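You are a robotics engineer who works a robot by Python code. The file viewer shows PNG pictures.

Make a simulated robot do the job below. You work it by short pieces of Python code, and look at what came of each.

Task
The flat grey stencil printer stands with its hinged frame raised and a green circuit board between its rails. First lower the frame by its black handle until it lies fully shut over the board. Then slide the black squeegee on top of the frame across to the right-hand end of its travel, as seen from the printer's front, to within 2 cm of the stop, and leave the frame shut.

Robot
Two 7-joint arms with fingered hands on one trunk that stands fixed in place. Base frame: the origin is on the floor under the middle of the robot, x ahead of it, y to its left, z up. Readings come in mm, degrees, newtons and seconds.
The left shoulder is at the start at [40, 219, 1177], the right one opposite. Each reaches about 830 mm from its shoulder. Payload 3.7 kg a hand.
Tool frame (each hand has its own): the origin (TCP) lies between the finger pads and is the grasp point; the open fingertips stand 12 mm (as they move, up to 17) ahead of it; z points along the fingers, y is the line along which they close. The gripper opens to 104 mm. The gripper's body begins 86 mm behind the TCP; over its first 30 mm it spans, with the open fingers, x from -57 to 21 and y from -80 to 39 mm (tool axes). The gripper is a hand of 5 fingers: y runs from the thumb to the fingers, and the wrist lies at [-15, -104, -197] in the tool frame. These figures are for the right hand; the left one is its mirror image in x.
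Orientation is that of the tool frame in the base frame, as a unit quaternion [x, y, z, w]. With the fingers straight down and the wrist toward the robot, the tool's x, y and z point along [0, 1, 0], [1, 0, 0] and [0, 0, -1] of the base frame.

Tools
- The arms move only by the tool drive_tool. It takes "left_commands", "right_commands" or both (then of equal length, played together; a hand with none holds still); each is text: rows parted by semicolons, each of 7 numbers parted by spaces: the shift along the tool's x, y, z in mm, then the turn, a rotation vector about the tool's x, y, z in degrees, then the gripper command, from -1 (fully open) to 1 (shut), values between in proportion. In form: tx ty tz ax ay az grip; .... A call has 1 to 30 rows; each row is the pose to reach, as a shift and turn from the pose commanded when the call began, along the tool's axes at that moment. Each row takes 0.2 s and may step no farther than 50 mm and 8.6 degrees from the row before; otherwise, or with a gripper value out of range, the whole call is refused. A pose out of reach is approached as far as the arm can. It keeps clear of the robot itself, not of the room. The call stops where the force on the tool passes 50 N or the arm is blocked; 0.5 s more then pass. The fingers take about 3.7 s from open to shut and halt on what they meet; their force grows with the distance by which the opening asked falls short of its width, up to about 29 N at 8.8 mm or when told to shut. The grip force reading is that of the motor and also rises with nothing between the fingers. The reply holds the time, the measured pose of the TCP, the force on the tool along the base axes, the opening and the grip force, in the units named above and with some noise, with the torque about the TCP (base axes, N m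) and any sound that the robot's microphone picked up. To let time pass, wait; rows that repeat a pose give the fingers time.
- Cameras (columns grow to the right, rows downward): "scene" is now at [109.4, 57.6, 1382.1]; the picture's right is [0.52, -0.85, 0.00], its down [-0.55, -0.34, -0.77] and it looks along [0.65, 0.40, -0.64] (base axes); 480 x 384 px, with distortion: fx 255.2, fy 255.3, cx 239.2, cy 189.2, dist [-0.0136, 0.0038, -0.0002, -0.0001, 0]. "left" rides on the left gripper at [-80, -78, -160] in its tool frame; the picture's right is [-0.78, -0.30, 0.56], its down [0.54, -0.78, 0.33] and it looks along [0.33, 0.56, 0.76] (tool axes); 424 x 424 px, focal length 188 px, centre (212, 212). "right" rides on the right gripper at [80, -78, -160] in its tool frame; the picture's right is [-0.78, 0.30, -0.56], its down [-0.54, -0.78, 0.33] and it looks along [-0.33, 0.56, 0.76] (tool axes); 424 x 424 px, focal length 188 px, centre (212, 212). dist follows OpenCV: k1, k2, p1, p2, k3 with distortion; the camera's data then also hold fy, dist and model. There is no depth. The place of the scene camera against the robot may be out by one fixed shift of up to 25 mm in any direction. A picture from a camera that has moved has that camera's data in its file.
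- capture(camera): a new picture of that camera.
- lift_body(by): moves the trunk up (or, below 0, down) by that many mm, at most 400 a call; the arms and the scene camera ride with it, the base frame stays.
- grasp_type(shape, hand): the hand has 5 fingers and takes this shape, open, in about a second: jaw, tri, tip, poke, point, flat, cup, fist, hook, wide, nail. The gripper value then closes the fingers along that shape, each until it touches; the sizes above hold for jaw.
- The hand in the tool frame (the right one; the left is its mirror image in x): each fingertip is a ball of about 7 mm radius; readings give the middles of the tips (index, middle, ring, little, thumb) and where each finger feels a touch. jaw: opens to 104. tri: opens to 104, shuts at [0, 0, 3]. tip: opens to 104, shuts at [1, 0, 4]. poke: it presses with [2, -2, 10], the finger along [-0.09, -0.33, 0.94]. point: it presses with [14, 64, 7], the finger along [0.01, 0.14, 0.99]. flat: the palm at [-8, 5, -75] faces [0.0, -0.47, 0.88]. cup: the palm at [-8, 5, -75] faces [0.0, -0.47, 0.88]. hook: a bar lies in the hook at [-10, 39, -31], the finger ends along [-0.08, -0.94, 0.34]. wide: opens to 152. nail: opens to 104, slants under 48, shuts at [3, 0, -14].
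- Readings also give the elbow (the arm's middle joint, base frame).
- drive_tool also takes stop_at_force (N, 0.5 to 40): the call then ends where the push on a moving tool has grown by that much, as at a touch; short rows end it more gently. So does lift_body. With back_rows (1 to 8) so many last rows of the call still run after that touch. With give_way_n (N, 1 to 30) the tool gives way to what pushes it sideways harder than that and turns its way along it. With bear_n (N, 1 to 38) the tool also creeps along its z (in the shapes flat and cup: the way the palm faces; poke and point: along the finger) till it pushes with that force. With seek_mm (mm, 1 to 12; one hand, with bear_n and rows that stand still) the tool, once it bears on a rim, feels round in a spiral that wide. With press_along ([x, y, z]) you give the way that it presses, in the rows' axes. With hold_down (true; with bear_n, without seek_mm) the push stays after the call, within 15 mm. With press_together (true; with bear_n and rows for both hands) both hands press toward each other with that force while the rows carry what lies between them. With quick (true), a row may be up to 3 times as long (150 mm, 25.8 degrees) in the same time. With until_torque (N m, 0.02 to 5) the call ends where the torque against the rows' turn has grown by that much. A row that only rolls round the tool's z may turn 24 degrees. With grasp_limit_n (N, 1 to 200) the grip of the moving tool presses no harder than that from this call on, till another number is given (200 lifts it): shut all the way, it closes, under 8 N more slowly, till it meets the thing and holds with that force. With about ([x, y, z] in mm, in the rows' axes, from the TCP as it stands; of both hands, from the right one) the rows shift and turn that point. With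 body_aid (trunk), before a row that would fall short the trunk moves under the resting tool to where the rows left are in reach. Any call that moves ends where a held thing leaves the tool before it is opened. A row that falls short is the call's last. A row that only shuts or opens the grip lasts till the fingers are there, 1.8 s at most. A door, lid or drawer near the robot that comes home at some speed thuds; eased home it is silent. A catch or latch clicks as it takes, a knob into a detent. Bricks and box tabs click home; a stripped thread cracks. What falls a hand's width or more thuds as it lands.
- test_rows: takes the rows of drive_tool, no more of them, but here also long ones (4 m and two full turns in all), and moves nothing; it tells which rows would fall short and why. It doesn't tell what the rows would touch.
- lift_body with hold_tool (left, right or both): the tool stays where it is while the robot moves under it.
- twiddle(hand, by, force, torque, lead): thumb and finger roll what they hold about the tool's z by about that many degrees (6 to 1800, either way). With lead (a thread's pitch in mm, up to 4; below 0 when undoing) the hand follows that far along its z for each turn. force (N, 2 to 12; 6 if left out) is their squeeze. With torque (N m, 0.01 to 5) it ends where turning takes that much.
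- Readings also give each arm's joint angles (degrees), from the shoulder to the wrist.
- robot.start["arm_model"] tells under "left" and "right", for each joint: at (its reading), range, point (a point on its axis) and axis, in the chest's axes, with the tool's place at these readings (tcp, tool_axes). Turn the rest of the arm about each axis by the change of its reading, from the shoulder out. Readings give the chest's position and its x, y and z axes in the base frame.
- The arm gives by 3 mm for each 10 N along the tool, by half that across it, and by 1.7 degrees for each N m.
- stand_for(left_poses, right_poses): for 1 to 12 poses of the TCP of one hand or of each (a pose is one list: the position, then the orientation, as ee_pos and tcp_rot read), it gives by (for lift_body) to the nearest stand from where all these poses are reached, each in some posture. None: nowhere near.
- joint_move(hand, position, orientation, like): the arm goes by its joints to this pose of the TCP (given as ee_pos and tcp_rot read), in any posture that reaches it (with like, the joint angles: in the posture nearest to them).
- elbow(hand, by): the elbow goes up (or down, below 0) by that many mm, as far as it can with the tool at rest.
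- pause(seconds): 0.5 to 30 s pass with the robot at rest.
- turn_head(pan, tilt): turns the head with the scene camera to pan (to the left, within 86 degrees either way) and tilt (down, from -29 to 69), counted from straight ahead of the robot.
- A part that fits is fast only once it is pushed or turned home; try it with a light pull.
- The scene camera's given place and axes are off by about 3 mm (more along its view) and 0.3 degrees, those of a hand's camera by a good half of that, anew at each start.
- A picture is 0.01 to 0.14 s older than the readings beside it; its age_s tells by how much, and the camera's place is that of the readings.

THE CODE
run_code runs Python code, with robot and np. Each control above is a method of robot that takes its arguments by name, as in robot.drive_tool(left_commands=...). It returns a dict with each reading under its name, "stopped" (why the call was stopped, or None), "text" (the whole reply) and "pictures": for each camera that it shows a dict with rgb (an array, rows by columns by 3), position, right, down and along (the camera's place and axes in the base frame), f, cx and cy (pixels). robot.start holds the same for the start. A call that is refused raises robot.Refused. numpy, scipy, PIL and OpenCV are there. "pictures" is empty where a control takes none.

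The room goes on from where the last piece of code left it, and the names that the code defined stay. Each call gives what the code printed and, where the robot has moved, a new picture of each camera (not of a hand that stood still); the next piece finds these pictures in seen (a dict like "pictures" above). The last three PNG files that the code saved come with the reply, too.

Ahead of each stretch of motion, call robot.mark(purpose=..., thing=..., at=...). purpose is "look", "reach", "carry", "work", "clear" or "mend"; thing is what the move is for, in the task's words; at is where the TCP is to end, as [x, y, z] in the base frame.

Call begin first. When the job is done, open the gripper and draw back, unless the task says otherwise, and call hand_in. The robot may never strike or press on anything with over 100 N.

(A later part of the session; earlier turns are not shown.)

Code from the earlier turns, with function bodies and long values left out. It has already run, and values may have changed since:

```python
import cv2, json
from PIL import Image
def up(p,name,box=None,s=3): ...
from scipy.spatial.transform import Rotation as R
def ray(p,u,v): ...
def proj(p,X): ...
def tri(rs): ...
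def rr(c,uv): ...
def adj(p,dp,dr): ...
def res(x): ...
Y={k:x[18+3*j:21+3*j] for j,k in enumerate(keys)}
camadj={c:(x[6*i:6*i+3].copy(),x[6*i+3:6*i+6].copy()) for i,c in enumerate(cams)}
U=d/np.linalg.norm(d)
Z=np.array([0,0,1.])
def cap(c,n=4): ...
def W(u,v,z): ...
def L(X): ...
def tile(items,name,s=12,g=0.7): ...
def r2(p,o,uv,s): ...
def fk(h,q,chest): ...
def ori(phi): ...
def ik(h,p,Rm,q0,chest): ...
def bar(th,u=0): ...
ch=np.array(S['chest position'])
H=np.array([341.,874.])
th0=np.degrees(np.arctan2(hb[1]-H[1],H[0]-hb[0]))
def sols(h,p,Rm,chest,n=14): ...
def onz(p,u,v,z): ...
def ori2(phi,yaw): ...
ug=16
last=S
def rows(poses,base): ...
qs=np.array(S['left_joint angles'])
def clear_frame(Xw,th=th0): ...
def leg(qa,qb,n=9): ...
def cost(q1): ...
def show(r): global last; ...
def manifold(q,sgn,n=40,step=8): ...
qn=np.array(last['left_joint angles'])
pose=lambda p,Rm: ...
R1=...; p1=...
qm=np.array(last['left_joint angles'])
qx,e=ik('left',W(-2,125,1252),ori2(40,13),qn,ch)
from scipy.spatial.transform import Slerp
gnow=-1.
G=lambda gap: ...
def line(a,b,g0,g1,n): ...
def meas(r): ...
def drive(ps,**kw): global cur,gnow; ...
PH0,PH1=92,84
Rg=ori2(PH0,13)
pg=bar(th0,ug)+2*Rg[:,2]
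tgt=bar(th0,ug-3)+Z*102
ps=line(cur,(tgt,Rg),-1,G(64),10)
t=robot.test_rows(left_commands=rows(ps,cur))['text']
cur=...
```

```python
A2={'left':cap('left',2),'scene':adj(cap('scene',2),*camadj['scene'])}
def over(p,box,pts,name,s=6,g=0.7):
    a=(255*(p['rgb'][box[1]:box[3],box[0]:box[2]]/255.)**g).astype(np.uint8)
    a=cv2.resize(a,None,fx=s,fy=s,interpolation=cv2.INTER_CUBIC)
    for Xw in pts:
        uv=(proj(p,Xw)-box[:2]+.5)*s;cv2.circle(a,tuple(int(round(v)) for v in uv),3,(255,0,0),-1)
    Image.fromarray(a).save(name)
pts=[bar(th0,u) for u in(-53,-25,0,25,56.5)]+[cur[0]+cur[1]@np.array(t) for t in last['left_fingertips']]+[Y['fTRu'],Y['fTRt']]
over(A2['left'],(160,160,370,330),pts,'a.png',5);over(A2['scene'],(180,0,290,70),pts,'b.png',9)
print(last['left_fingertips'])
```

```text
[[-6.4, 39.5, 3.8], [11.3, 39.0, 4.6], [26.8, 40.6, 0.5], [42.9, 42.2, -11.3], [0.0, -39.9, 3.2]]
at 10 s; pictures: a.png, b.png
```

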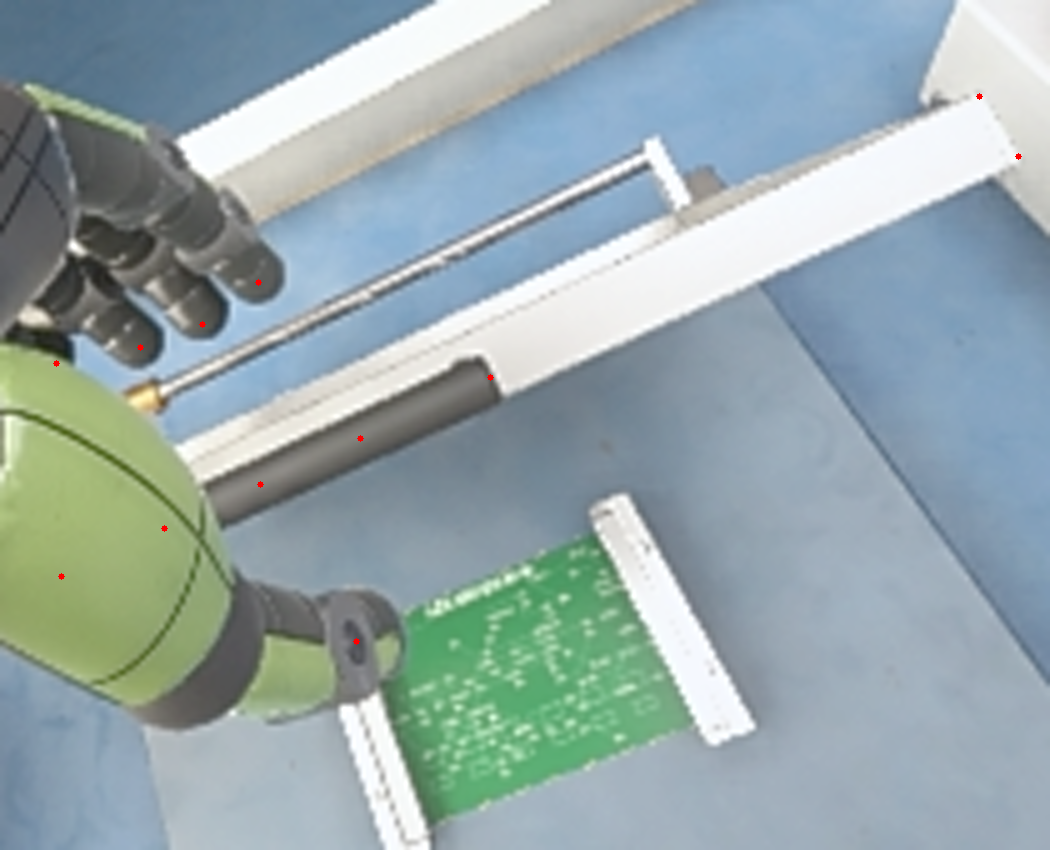

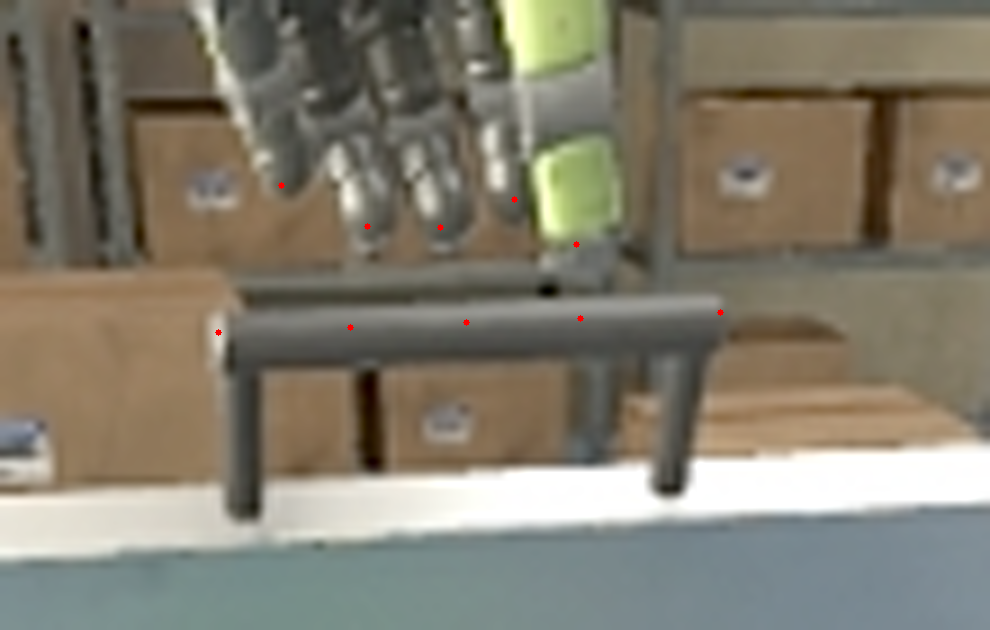

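```python
pg=W(16,182.6,1197.5)
ps=line(cur,(pg,Rg),gnow,G(34),5)+[(pg,Rg,1.0)]*2
robot.mark(purpose='reach',thing='black handle of the frame',at=pg.round().tolist())
r=drive(ps,grasp_limit_n=18);print(r['text'])
```

```text
stopped None t 13.2 L [  16.4  182.2 1194.8] F(uvz) [-0.3 -1.7 -0.2] T [-0.03, -0.04, -0.14] gap 3.1 18.5 q [-40.0, 142.0, 56.2, 62.6, 97.0, -81.2, 66.0] elbow [213.3, 402.8, 1287.6] chest [2.7, 2.2, 1095.8]
left_touch [[-6.0, 2.3, 4.0], [10.7, 2.8, 1.9], [27.1, 2.1, -2.0], [43.4, 3.7, -11.4], [-0.4, -8.4, 2.1]]
clock: 13.2
left_ee_pos: [594.2, 360.4, 1194.8]
left_tcp_rot: [0.376, 0.92, -0.061, 0.098]
left_ft_force: [-1.4, -1.0, -0.2]
left_mean force: [-1.3, -0.61, -0.22]
left_ft_torque: [-0.03, -0.04, -0.14]
left_finger_gap: 3.1
left_finger_force: 18.5
left_shape: jaw
left_fingertips: [[-4.8, 7.9, 4.2], [11.8, 8.0, 3.2], [27.6, 7.5, 0.1], [43.4, 8.4, -12.5], [0.1, -12.9, 2.8]]
left_touch: [[-6.0, 2.3, 4.0], [10.7, 2.8, 1.9], [27.1, 2.1, -2.0], [43.4, 3.7, -11.4], [-0.4, -8.4, 2.1]]
left_joint angles: [-40.0, 142.0, 56.2, 62.6, 97.0, -81.2, 66.0]
left_elbow: [213.3, 402.8, 1287.6]
right_ee_pos: [293.5, 31.8, 1270.8]
right_tcp_rot: [0.707, 0.707, -0.002, 0.0]
right_ft_force: [-0.4, 0.5, -0.9]
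right_mean force: [-0.15, -0.04, 0.05]
right_ft_torque: [-0.01, 0.01, 0.0]
right_finger_gap: 103.5
right_finger_force: 0.1
right_shape: jaw
right_fingertips: [[6.2, 58.1, 2.6], [-10.6, 58.9, 4.3], [-28.3, 58.8, -0.5], [-42.7, 57.1, -19.2], [0.1, -58.9, 2.2]]
right_joint angles: [151.7, 11.3, -81.5, 88.7, 114.6, -103.0, 82.0]
right_elbow: [188.2, -262.4, 1375.0]
left joints allow a turn about the tool's z of: [90.0, -20.0]
trunk travel left (down, up): [-334.0, 137.0]
chest position: [2.7, 2.2, 1095.8]
chest axes: [[1.0, -0.0001, -0.0012], [0.0001, 1.0, -0.0015], [0.0012, 0.0015, 1.0]]
head pan, tilt: [31.6, 39.8]
at 13 s; pictures: scene, left
```

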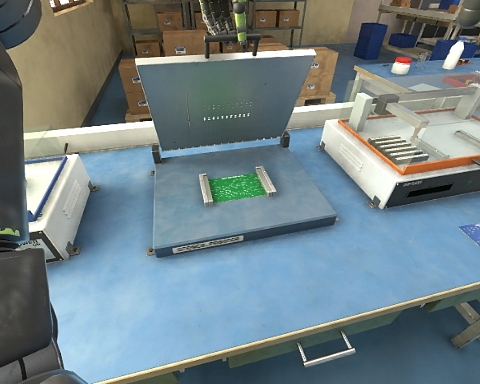

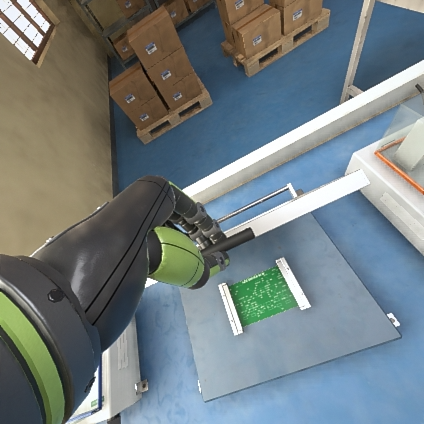

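```python
cur=(meas(last)[0],Rg)
bt=Rg.T@(bar(th0,ug)-cur[0]);print(bt)
def arcpose(th):
    Rm=ori2(PH1+(PH0-PH1)*max(th,0)/th0,13);return (bar(th,ug)-Rm@bt,Rm,1.0)
def ease(n,k=.5):
    t=np.arange(1,n+1)/n;return (1-k)*t+k*(3*t*t-2*t**3)
robot.mark(purpose='work',thing='hinged frame, by its black handle',at=arcpose(0)[0].round().tolist())
r=drive([arcpose(th0+(28-th0)*s) for s in ease(16,.7)]);print(r['left_fingertips'])
```

```text
[-0.8  0.6 -5.5]
stopped None t 16.7 L [  16.4   24.3 1039.9] F(uvz) [ 1.4  3.5 -0.4] T [-0.05, 0.0, -0.24] gap 2.9 17.8 q [-35.1, 133.7, 49.2, 119.1, 80.4, -77.4, 114.5] elbow [183.2, 439.2, 1277.7] chest [2.3, 2.2, 1096.9]
left_touch [[-1.5, 5.0, -3.4], None, None, [43.2, 5.5, -15.4], [-0.6, -4.9, -4.5]]
[[-1.1, 5.9, 3.3], [10.9, 3.6, 2.3], [27.0, 2.5, -1.1], [44.0, 8.2, -11.7], [-1.1, -8.6, 1.8]]
at 17 s; pictures: scene, left
```

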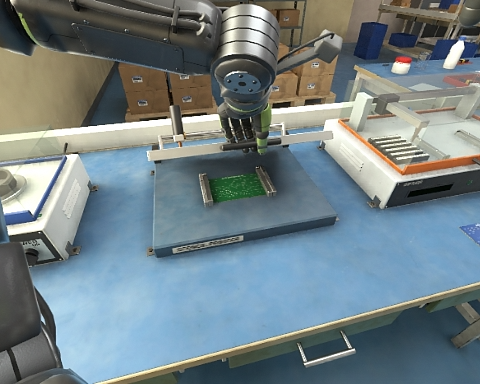

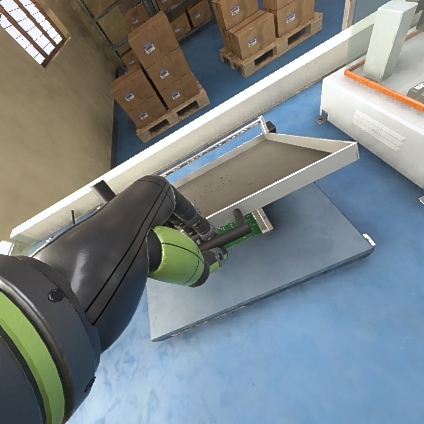

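```python
A3={'left':cap('left',2),'scene':adj(cap('scene',2),*camadj['scene']),'right':adj(cap('right',2),*camadj['right'])}
def rot(Xw,th):
    l=L(Xw);d=l[1:]-H;a=np.radians(th0-th);c,s=np.cos(a),np.sin(a)
    return W(l[0],H[0]+c*d[0]-s*d[1],H[1]+s*d[0]+c*d[1])
fp=lambda th:[bar(th,u) for u in(-53,-25,0,25,56.5)]+[rot(Y[k],th) for k in('fTRu','fTRt','fTLu','fTLt','pL','pR')]
over(A3['left'],(160,110,370,300),fp(28),'a.png',5);over(A3['scene'],(140,90,345,190),fp(28),'b.png',6);over(A3['right'],(0,20,180,200),fp(28),'c.png',5)
```

```text
at 17 s; pictures: a.png, b.png, c.png
```

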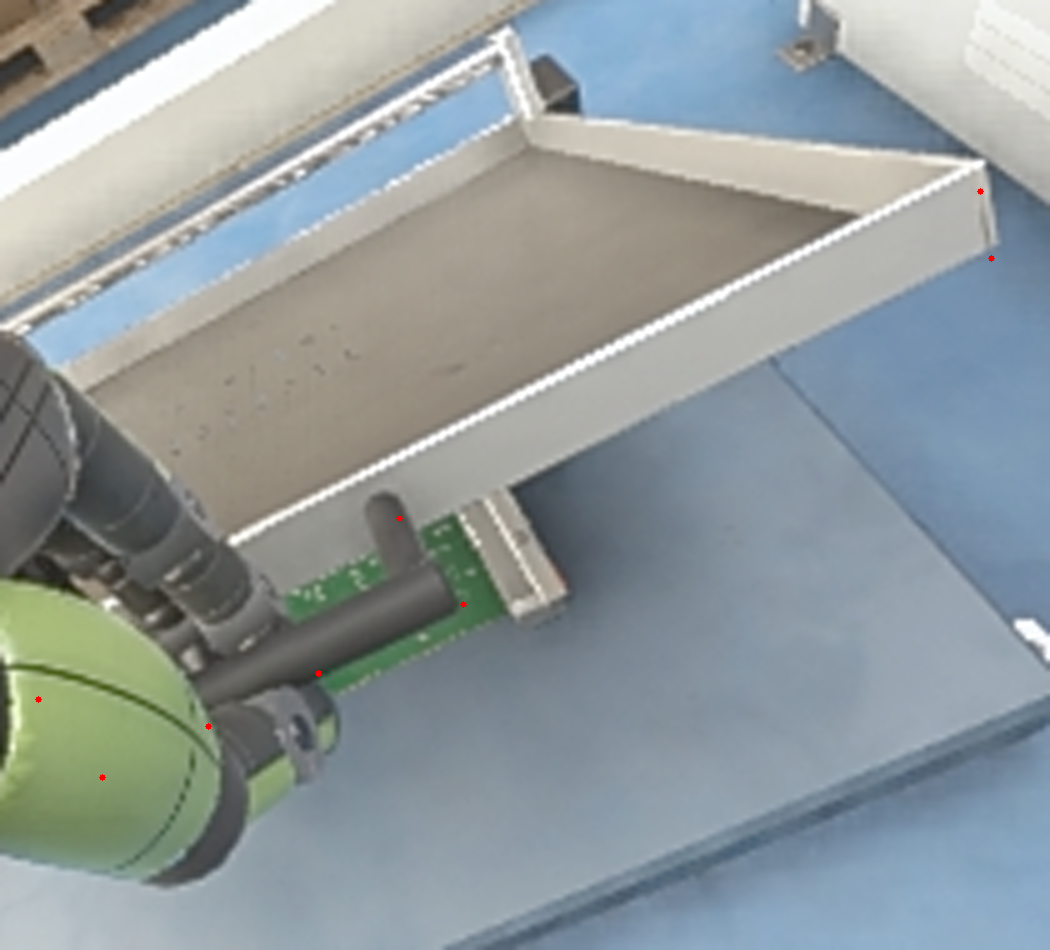

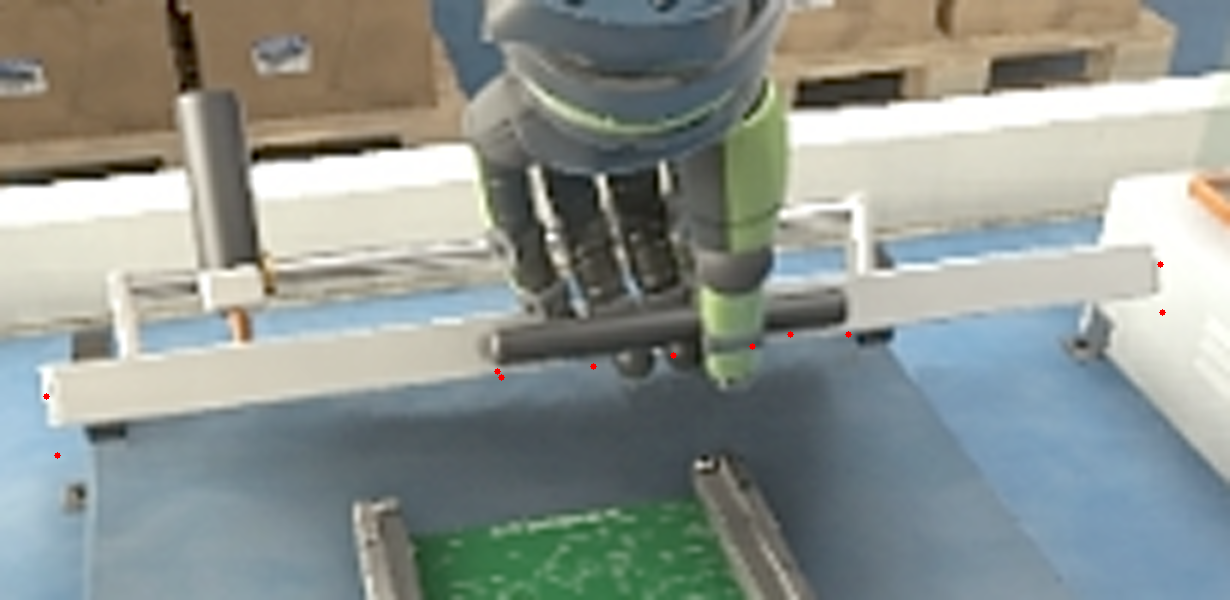

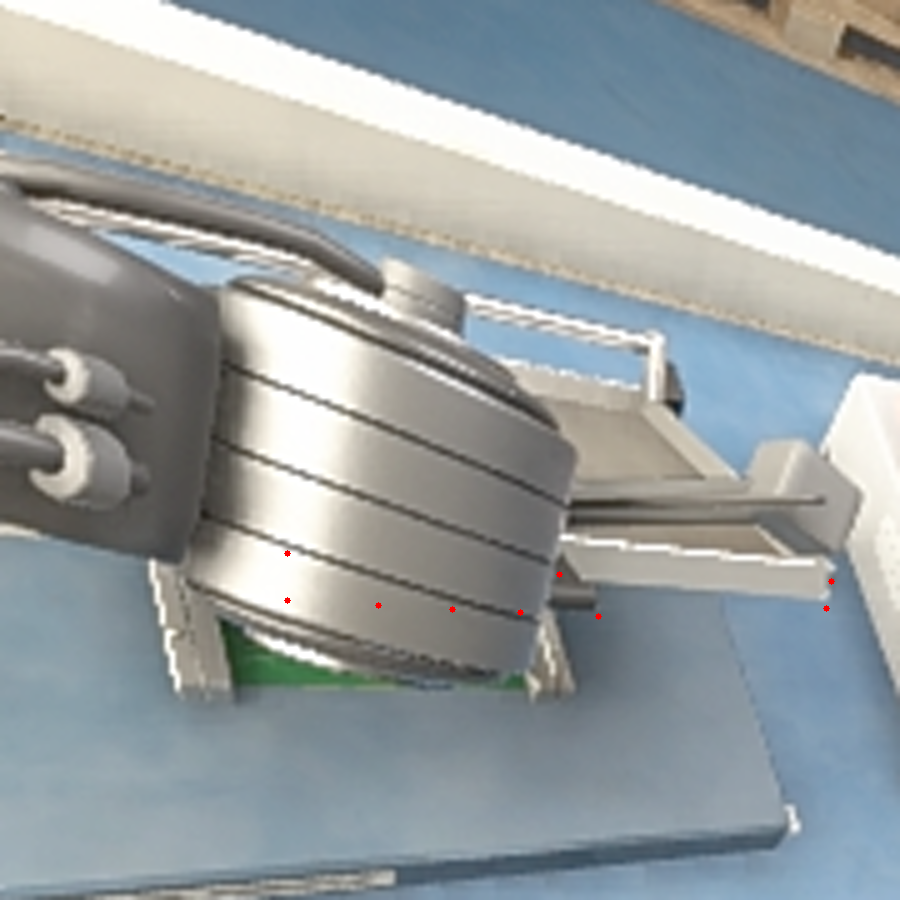

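```python
for n,a,b,c in[('hR',(447,586),(844,304),(597,596)),('fTRu',(996,246),(1158,292),(826,598)),('fTRt',(984,160),(1156,246),(834,564))]:
    Xx,e=tri([r2(A3['left'],(160,110),a,5)]*2+[r2(A3['scene'],(140,90),b,6),r2(A3['right'],(0,20),c,5)])
    l=L(Xx);d=l[1:]-H;d0=L(Y[n])[1:]-H
    print(n,l,e,np.linalg.norm(d),np.linalg.norm(d0),np.degrees(np.arctan2(d[1],-d[0])))
m=meas(last);print(R.from_matrix(cur[1].T@m[1]).as_rotvec(degrees=True),L(cur[0]))
```

```text
hR [  54.9   21.6 1054.5] [1.1 1.1 0.6 1.9] 366.90716302011805 362.6127814867616 29.46652692188977
fTRu [ 185.7   50.9 1027.1] [0.9 0.9 1.1 1.7] 328.00509236979156 318.9547221058906 27.817912112772316
fTRt [ 190.8   64.8 1037.2] [1.3 1.3 1.7 2.3] 320.78848868391975 321.2068489282569 30.58347149188454
[ 0.4 -0.3  0.6] [  16.4   20.6 1038.7]
at 17 s; pictures: none, as the robot has not moved
```

```python
cur=((meas(last)[0]+cur[0])/2,cur[1])
Rad=363.5;bt=np.array([-1.5,0.8,-11.])
ps=[arcpose(29+(4-29)*s) for s in ease(12,.7)]
print(L(cur[0]),L(ps[0][0]),L(ps[-1][0]))
t=robot.test_rows(left_commands=rows(ps+[arcpose(0),arcpose(-2),arcpose(-3.5)],cur))['text'];print(t)
if t.startswith('every'):
    r=drive(ps);print(r['left_fingertips'])
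```

```text
[  16.4   22.5 1039.3] [  17.    19.8 1033.7] [ 17.  -21.4 888.3]
every row is in reach
left fingertips at the last pose, as now bent (base frame): [[457.0, 218.0, 839.0], [447.0, 225.0, 838.0], [435.0, 236.0, 838.0], [424.0, 252.0, 845.0], [447.0, 208.0, 840.0]]
stopped None t 19.6 L [ 16.7 -20.4 889. ] F(uvz) [-1.1  5.1 -0.2] T [-0.08, -0.04, -0.13] gap 0.1 18.4 q [-54.6, 142.6, 42.1, 131.4, 54.9, -77.4, 147.3] elbow [259.5, 401.0, 1235.8] chest [1.2, 0.9, 1096.9]
left_touch [[-5.1, 4.6, -6.8], None, None, [42.2, 5.5, -18.9], [-0.3, -4.6, -7.1]]
[[-4.7, 4.1, 3.5], [11.2, 0.3, 1.9], [27.0, 2.5, -1.1], [42.0, 6.9, -12.2], [0.4, -6.2, 1.8]]
at 20 s; pictures: scene, left
```

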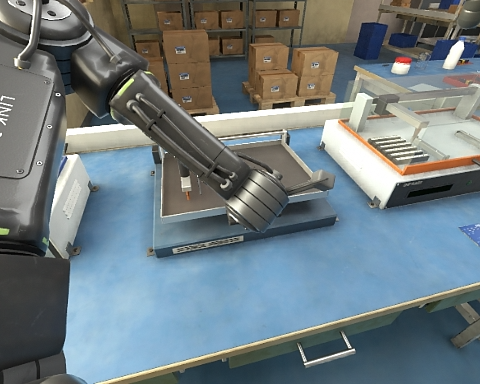

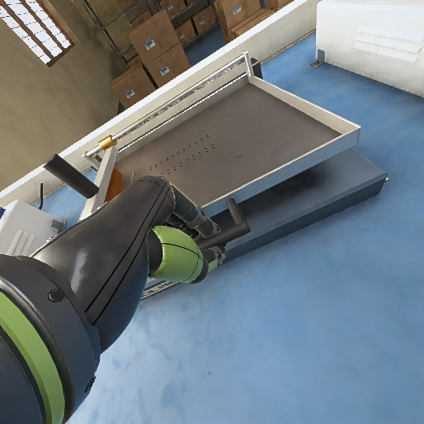

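```python
ps=line(cur,(W(17,-20.8,848),ori2(84,13)),1,1,9)
r=drive(ps,stop_at_force=5);print(r['text'])
A4={'left':cap('left',2),'scene':adj(cap('scene',2),*camadj['scene']),'right':adj(cap('right',2),*camadj['right'])}
over(A4['left'],(160,70,400,300),fp(0),'a.png',5);over(A4['scene'],(140,120,345,265),fp(0),'b.png',6);over(A4['right'],(0,60,180,220),fp(0),'c.png',6)
```

```text
stopped None t 21.9 L [ 16.7 -20.1 849.7] F(uvz) [-0.2  5.5  0.9] T [-0.07, 0.06, 0.06] gap 0.1 17.6 q [-63.8, 142.1, 43.7, 129.8, 47.8, -80.3, 149.9] elbow [276.9, 403.0, 1200.3] chest [1.4, 0.7, 1096.1]
left_touch [[-6.0, 5.0, -15.7], [10.3, 40.0, -27.4], None, [47.0, 5.7, -28.0], [-1.6, -5.8, -18.9]]
clock: 21.9
left_ee_pos: [452.6, 215.9, 849.7]
left_tcp_rot: [0.38, 0.917, 0.004, 0.124]
left_ft_force: [3.7, 4.1, 0.9]
left_ft_torque: [-0.07, 0.06, 0.06]
left_finger_gap: 0.1
left_finger_force: 17.6
left_shape: jaw
left_fingertips: [[-5.3, 4.1, 4.8], [10.2, -0.4, 1.7], [27.0, 2.5, -1.1], [43.4, 2.1, -12.4], [0.0, -4.6, 1.9]]
left_touch: [[-6.0, 5.0, -15.7], [10.3, 40.0, -27.4], -, [47.0, 5.7, -28.0], [-1.6, -5.8, -18.9]]
left_joint angles: [-63.8, 142.1, 43.7, 129.8, 47.8, -80.3, 149.9]
left_elbow: [276.9, 403.0, 1200.3]
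right_ee_pos: [293.9, 31.5, 1270.5]
right_tcp_rot: [0.707, 0.707, -0.002, 0.0]
right_ft_force: [0.1, -0.1, -0.1]
right_ft_torque: [0.04, -0.01, -0.02]
right_finger_gap: 103.5
right_finger_force: 0.1
right_shape: jaw
right_fingertips: [[6.2, 58.1, 2.6], [-10.6, 58.9, 4.3], [-28.3, 58.8, -0.5], [-42.7, 57.1, -19.2], [0.1, -58.9, 2.2]]
right_joint angles: [151.6, 11.4, -81.5, 88.8, 114.5, -102.9, 82.1]
right_elbow: [189.4, -261.4, 1373.8]
left joints allow a turn about the tool's z of: [220.0, -20.0]
trunk travel left (down, up): [-334.0, 137.0]
chest position: [1.4, 0.7, 1096.1]
chest axes: [[1.0, -0.0001, -0.0013], [0.0001, 1.0, -0.0013], [0.0013, 0.0013, 1.0]]
head pan, tilt: [31.6, 39.8]
at 22 s; pictures: scene, left, a.png, b.png, c.png
```

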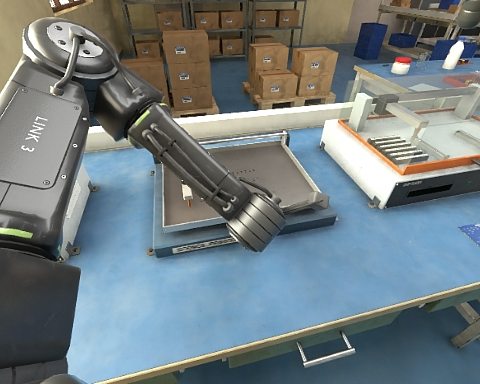

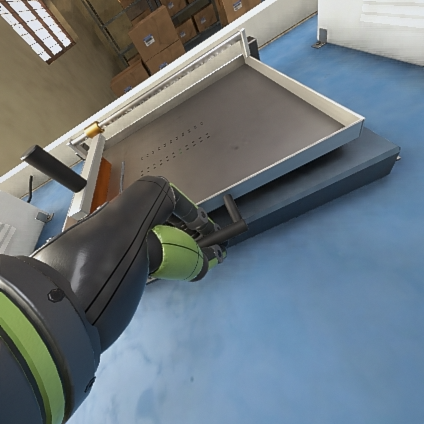

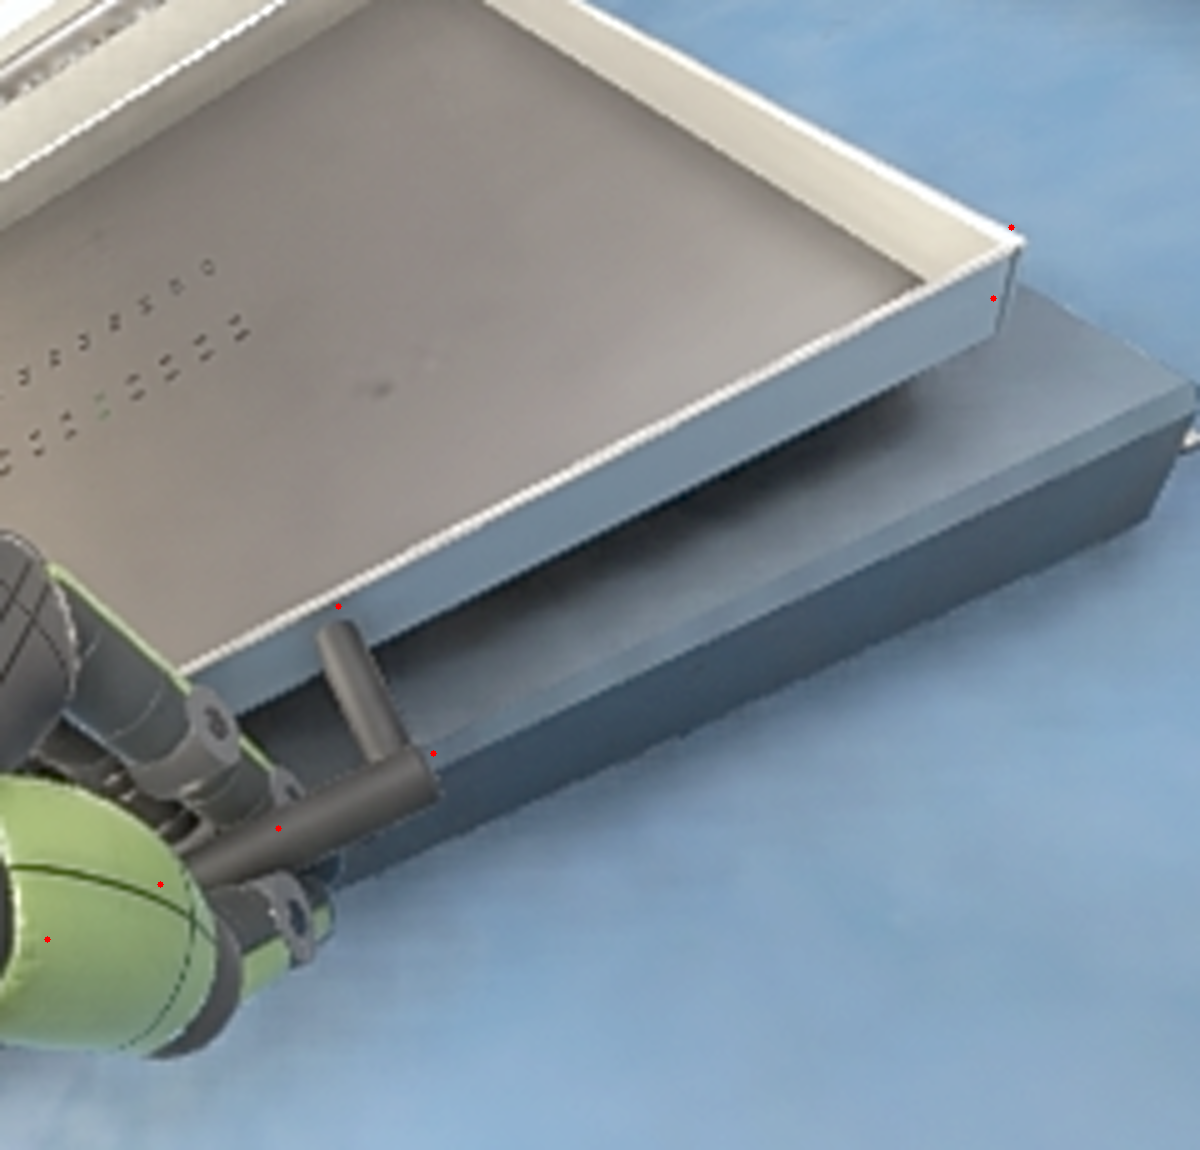

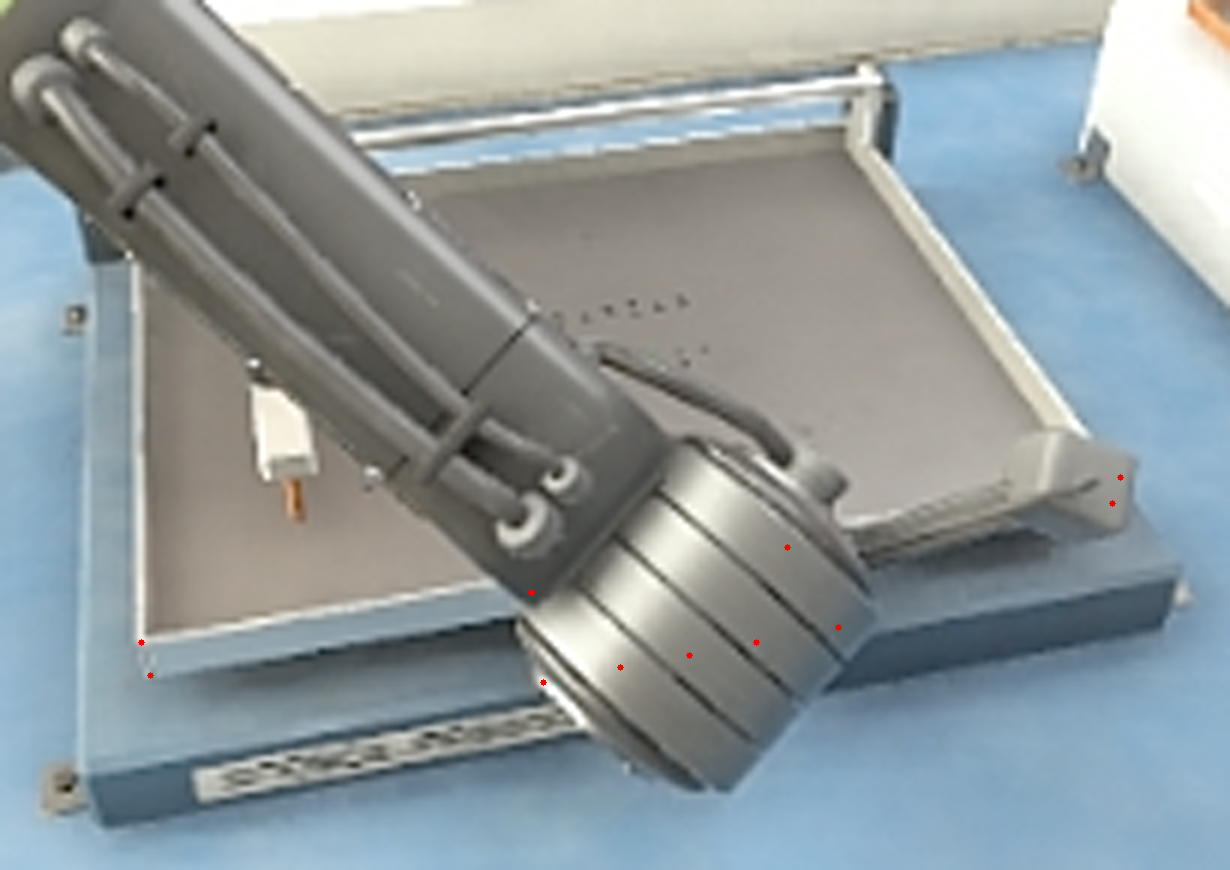

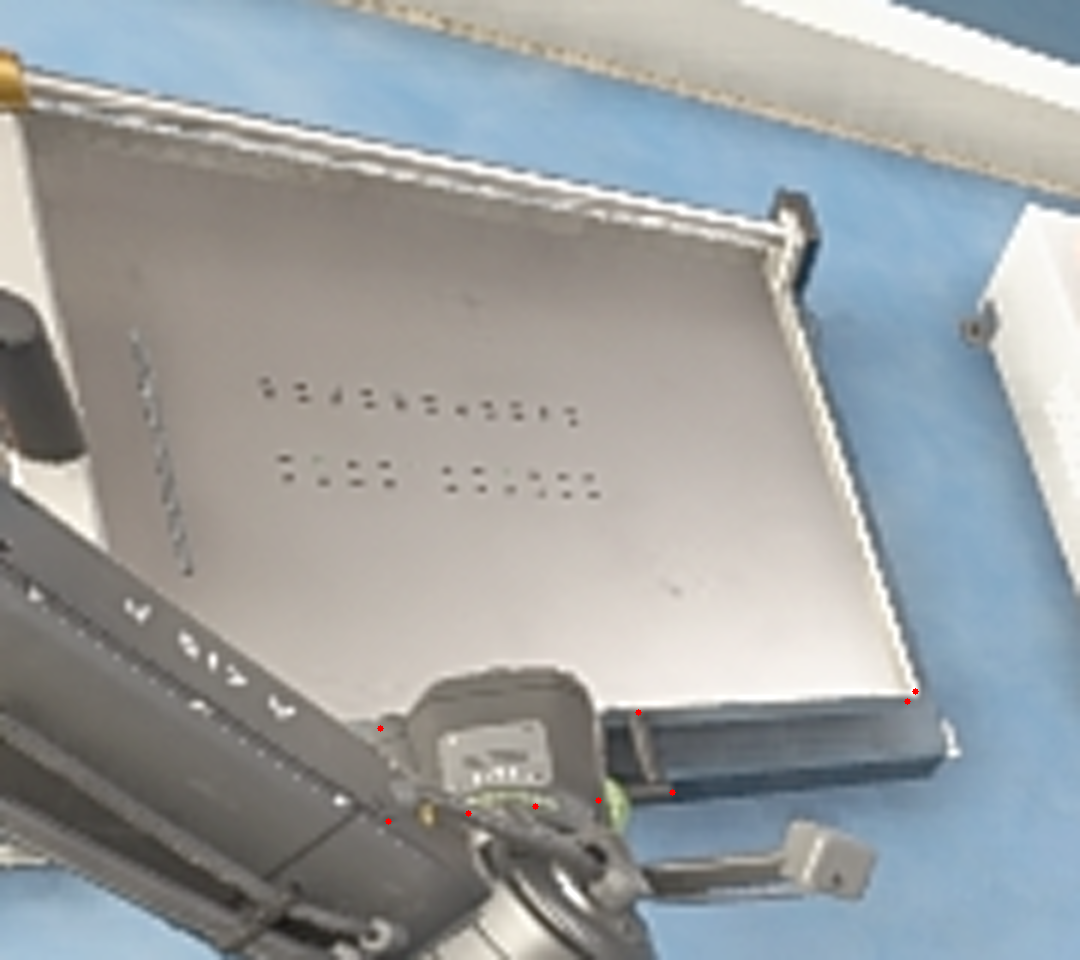

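```python
tile([(A4['left'],(10,110,140,230))],'a.png',9,.8)
tile([(A4['left'],(215,20,285,90)),(A4['left'],(335,100,405,170))],'b.png',9,.9)
tile([(A4['right'],(0,60,50,160)),(A4['right'],(115,85,165,185))],'c.png',11,.9)
```

```text
at 22 s; pictures: a.png, b.png, c.png
```

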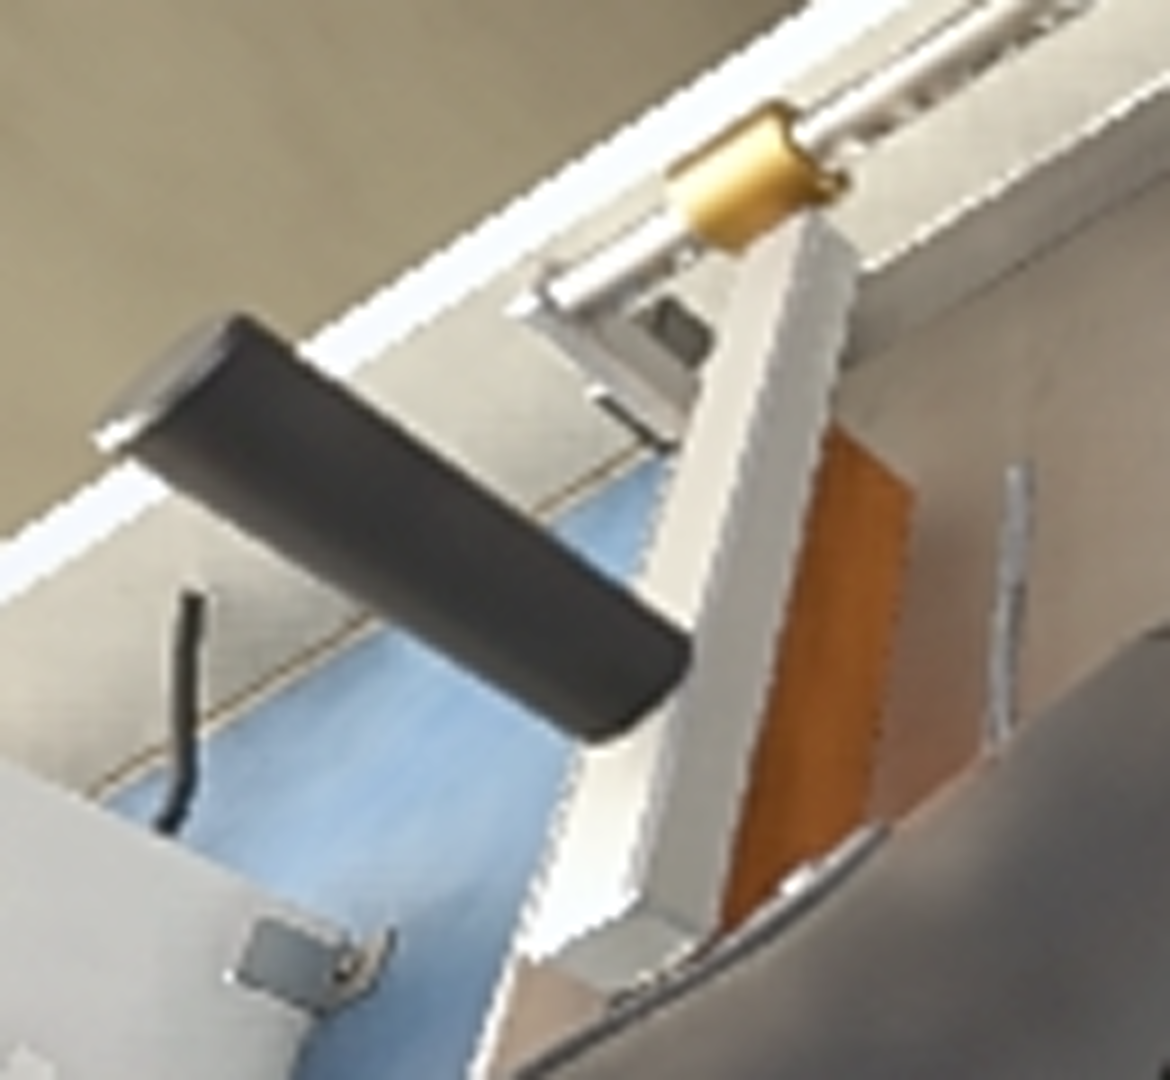

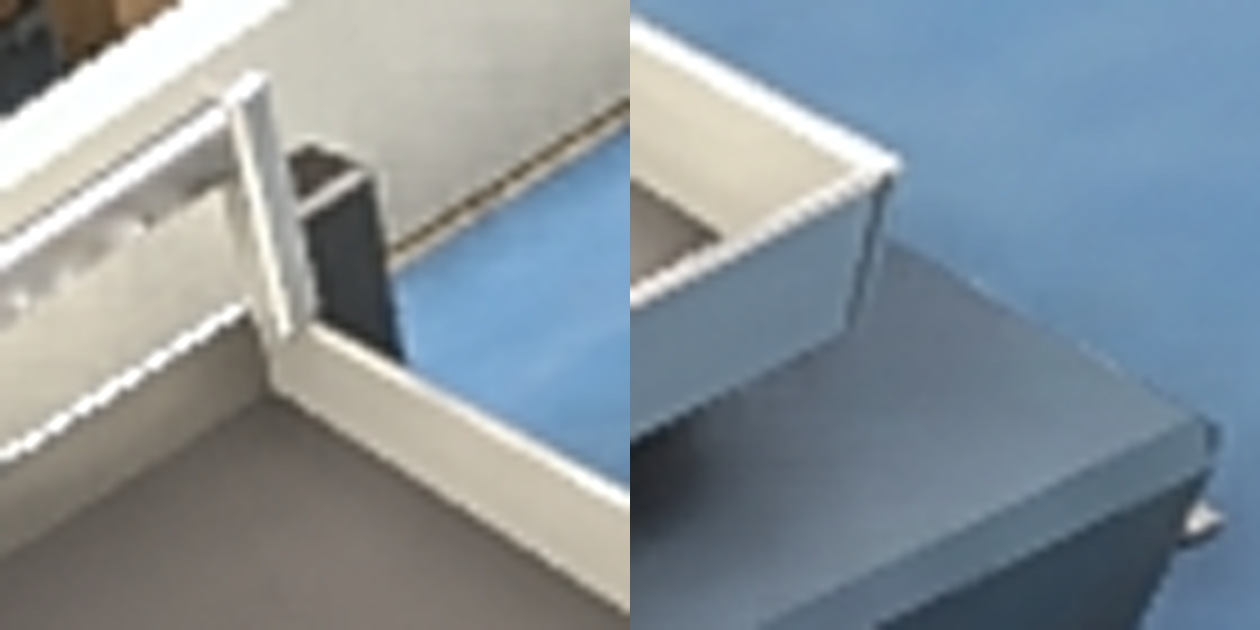

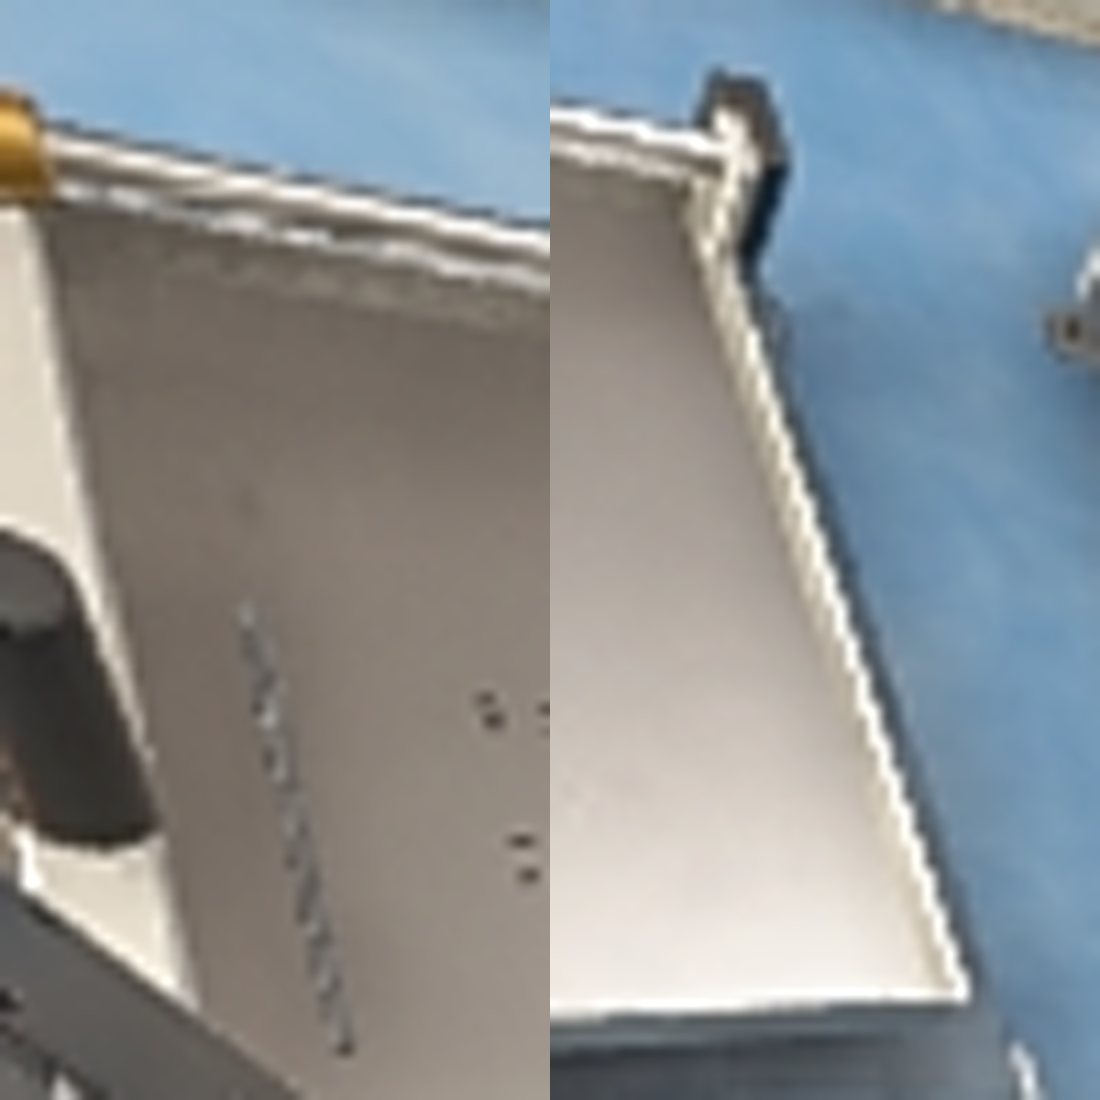

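```python
def T(n,rs):
    Xx,e=tri(rs);print(n,L(Xx),e);return Xx
def onu(r,u):
    o,d=r;return L(o+d*(u-L(o)[0])/(d@U))
l,rt,sc=A4['left'],A4['right'],A4['scene']
T('rim FR',[r2(l,(335,100),(903-630,163),9),r2(rt,(115,85),(970-550,1000),11)])
T('rim BR',[r2(l,(215,20),(320,322),9),r2(sc,(140,120),(876,146),6),r2(rt,(115,85),(730-550,255),11)])
T('base FR',[r2(l,(335,100),(1218-630,424),9),r2(sc,(140,120),(1180,563),6),r2(rt,(0,60),(946,750),6)])
T('hR',[r2(l,(160,70),(425,770),5),r2(rt,(0,60),(673,792),6)])
print('rim on u=190',onu(r2(l,(335,100),(903-630,163),9),190),onu(r2(l,(215,20),(320,322),9),190))
top=T('grip top',[r2(l,(10,110),(170,380),9),r2(rt,(0,60),(8,580),11)])
bot=T('grip bottom',[r2(l,(10,110),(636,688),9),r2(rt,(0,60),(98,803),11)])
T('bush right',[r2(l,(10,110),(815,150),9),r2(rt,(0,60),(46,150),11)])
T('post R',[r2(l,(215,20),(230,140),9),r2(rt,(115,85),(725-550,155),11),r2(sc,(140,120),(858,87),6)])
print('dia',np.linalg.norm(r2(l,(10,110),(96,442),9)[1]-r2(l,(10,110),(243,312),9)[1])*np.linalg.norm(top-l['position']))
for n,uv in[('top',(207,95)),('bot',(229,268))]:
    print(n,onu(r2(A3['scene'],(140,90),uv,6),L(top)[0]))
```

```text
rim FR [193.2  19.  877.5] [0.2 0.2]
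rim BR [193.5 287.2 880.5] [0.7 0.9 1.3]
base FR [211.8  -4.4 849.9] [2.4 1.6 0.9]
hR [ 54.9 -25.6 877.5] [1.7 1.7]
rim on u=190 [190.   16.1 880.6] [190.  278.9 883.6]
grip top [-126.2  125.   974.8] [2.8 2.8]
grip bottom [-126.2  125.9  911.5] [2.8 2.8]
bush right [-112.4  291.4  915.3] [2.3 2.3]
post R [185.4 295.  912.2] [0.8 2.7 3.3]
dia 23.126405814137176
top [-126.2  130.3 1094.1]
bot [-126.2   25.8 1086.5]
at 22 s; pictures: none, as the robot has not moved
```

```python
def ori3(hd,phi=90,yw=0): return R.from_euler('z',-hd,degrees=True).as_matrix()@ori2(phi,yw)
for hd,phi,yw in[(30,90,8),(45,90,0),(45,90,8),(60,90,5),(75,90,0),(90,90,0)]:
    Rm=ori3(hd,phi,yw)
    ps=[(W(15,-24,900),cur[1],0),(W(-40,20,1000),ori3(hd/2,87,8),0),(W(-126,127,1015),Rm,0),(W(-126,127,953),Rm,0)]+[(W(u,127,953),Rm,0) for u in(-60,0,60,130,150,170)]
    print(hd,phi,yw,robot.test_rows(left_commands=rows(ps,cur))['text'].split('\n')[0][:130])
    q=np.array(last['left_joint angles'])
    for i,(p,Rm,g) in enumerate(ps):
        q,e=ik('left',p,Rm,q,np.array(last['chest position']))
        if i in(3,7,9):print('   ',i,q,round(e,1))
```

```text
30 90 8 left hand would fall short: row 10 (row 10: joint 1, 2 at its end (1 is at the shoulder); short by 10.0 mm and 0.0 degrees; anothe
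    3 [-39.9  92.2  48.  112.2  75.5 -64.1  45.6] 0.0
    7 [-63.  141.8  55.   81.8  83.6 -50.1  66.6] 0.0
    9 [-63.  144.   53.4  80.8  82.7 -44.4  69.7] 20.3
45 90 0 left hand would fall short: row 10 (row 10: joint 1, 2 at its end (1 is at the shoulder); short by 15.0 mm and 0.0 degrees; anothe
    3 [-41.   93.9  48.9 110.5  79.6 -62.6  27.1] 0.0
    7 [-63.  142.9  54.6  79.3  88.7 -48.1  45.8] 0.0
    9 [-63.  144.   53.5  79.8  86.4 -42.1  49.8] 23.5
45 90 8 every row is in reach
    3 [-41.7  91.8  49.7 106.7  87.9 -60.   22.6] 0.0
    7 [-63.  140.1  53.7  78.6  96.7 -42.6  41.9] 0.0
    9 [-63.  144.   51.4  76.6  97.1 -37.5  44.7] 15.4
60 90 5 left hand would fall short: row 10 (row 10: joint 1, 2 at its end (1 is at the shoulder); short by 6.0 mm and 0.0 degrees; another
    3 [-45.1  93.5  52.3 101.9  98.5 -59.4   1. ] 0.0
    7 [-63.  141.1  51.8  73.9 112.5 -40.3  14.3] 0.0
    9 [-63.  144.   50.1  73.7 111.6 -34.6  18. ] 17.9
75 90 0 left hand would fall short: row 10 (row 10: joint 1, 2 at its end (1 is at the shoulder); short by 11.0 mm and 0.0 degrees; anothe
    3 [-48.8  95.2  55.3  98.8 105.8 -60.5 -18.8] 0.0
    7 [-63.  142.6  50.   70.2 125.2 -40.8 -11.2] 0.0
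    9 [-63.  144.   49.6  72.2 122.2 -34.1  -6.4] 21.7
90 90 0 left hand would fall short: row 9, 10 (row 9: joint 1, 2 at its end (1 is at the shoulder); short by 8.0 mm and 0.0 degrees; anoth
    3 [-55.6  98.3  60.6  91.4 117.8 -65.  -40.1] 0.0
    7 [-63.  144.   46.2  64.8 145.1 -44.2 -39.7] 5.7
    9 [-63.  144.   47.6  69.  140.7 -36.2 -34.6] 29.4
at 22 s; pictures: scene
```

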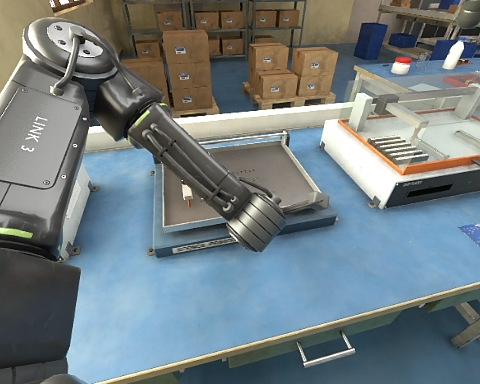

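```python
Rs=ori3(45,90,10)
robot.mark(purpose='clear',thing='black handle of the frame',at=W(14,-25,905).round().tolist())
pa=W(17,-23.5,853)
ps=[(p,Rm,G(30)) for p,Rm,g in line(cur,(pa,cur[1]),0,0,6)]
r=drive(ps);print(r['left_fingertips'])
if not r['stopped'] and r['left_finger_gap']>22:
    from scipy.interpolate import PchipInterpolator
    way=np.array([L(cur[0]),[16,-24,880],[12,-23,915],[-25,15,985],[-90,90,1012],[-130,123,1000]])
    f=PchipInterpolator([0,3,5,8,11,14],way)
    sl=Slerp([0,1],R.from_matrix([cur[1],Rs]));ps=[]
    for i in range(1,15):
        t=np.clip((i-4)/10,0,1);ps.append((W(*f(i)),sl(3*t*t-2*t**3).as_matrix(),G(30+30*t)))
    robot.mark(purpose='reach',thing='black squeegee',at=W(-126,127,953).round().tolist())
    r=drive(ps)
```

```text
stopped None t 24.9 L [ 17.7 -33.3 854.7] F(uvz) [  0.5 -14.5  -0.2] T [0.28, -0.22, 0.17] gap 31.3 0.0 q [-63.6, 143.1, 44.5, 131.1, 48.6, -81.5, 151.1] elbow [282.2, 398.6, 1201.1] chest [-0.1, -0.2, 1096.2]
left_touch [None, [12.4, 51.9, -21.5], None, None, None]
[[-7.2, 22.3, 3.7], [10.6, 23.7, 3.5], [27.5, 22.7, 0.6], [42.5, 25.7, -11.8], [0.4, -23.1, 3.2]]
stopped None t 28.3 L [-130.8  122.7 1000.6] F(uvz) [ 0.1 -0.5  0.7] T [-0.01, 0.0, 0.01] gap 59.3 0.0 q [-26.5, 93.0, 42.4, 105.2, 93.4, -66.6, 22.0] elbow [67.4, 539.9, 1116.5] chest [0.2, 1.8, 1097.5]
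at 28 s; pictures: scene, left
```

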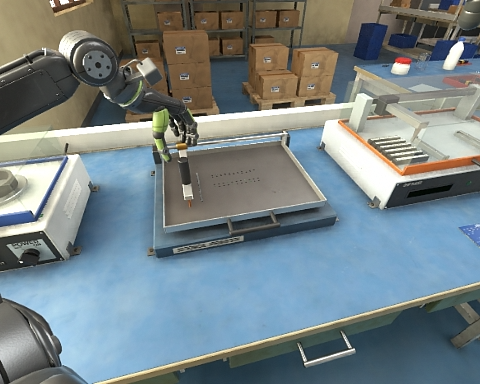

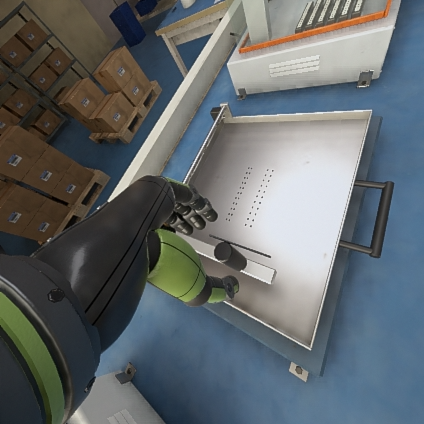

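```python
A5={'left':cap('left',3),'scene':adj(cap('scene',3),*camadj['scene']),'right':adj(cap('right',3),*camadj['right'])}
over(A5['left'],(180,90,400,390),fp(0)+[top,bot],'a.png',4);over(A5['scene'],(140,120,345,265),fp(0)+[top,bot],'b.png',6);over(A5['right'],(0,60,180,220),fp(0)+[top,bot],'c.png',6)
```

```text
at 28 s; pictures: a.png, b.png, c.png
```

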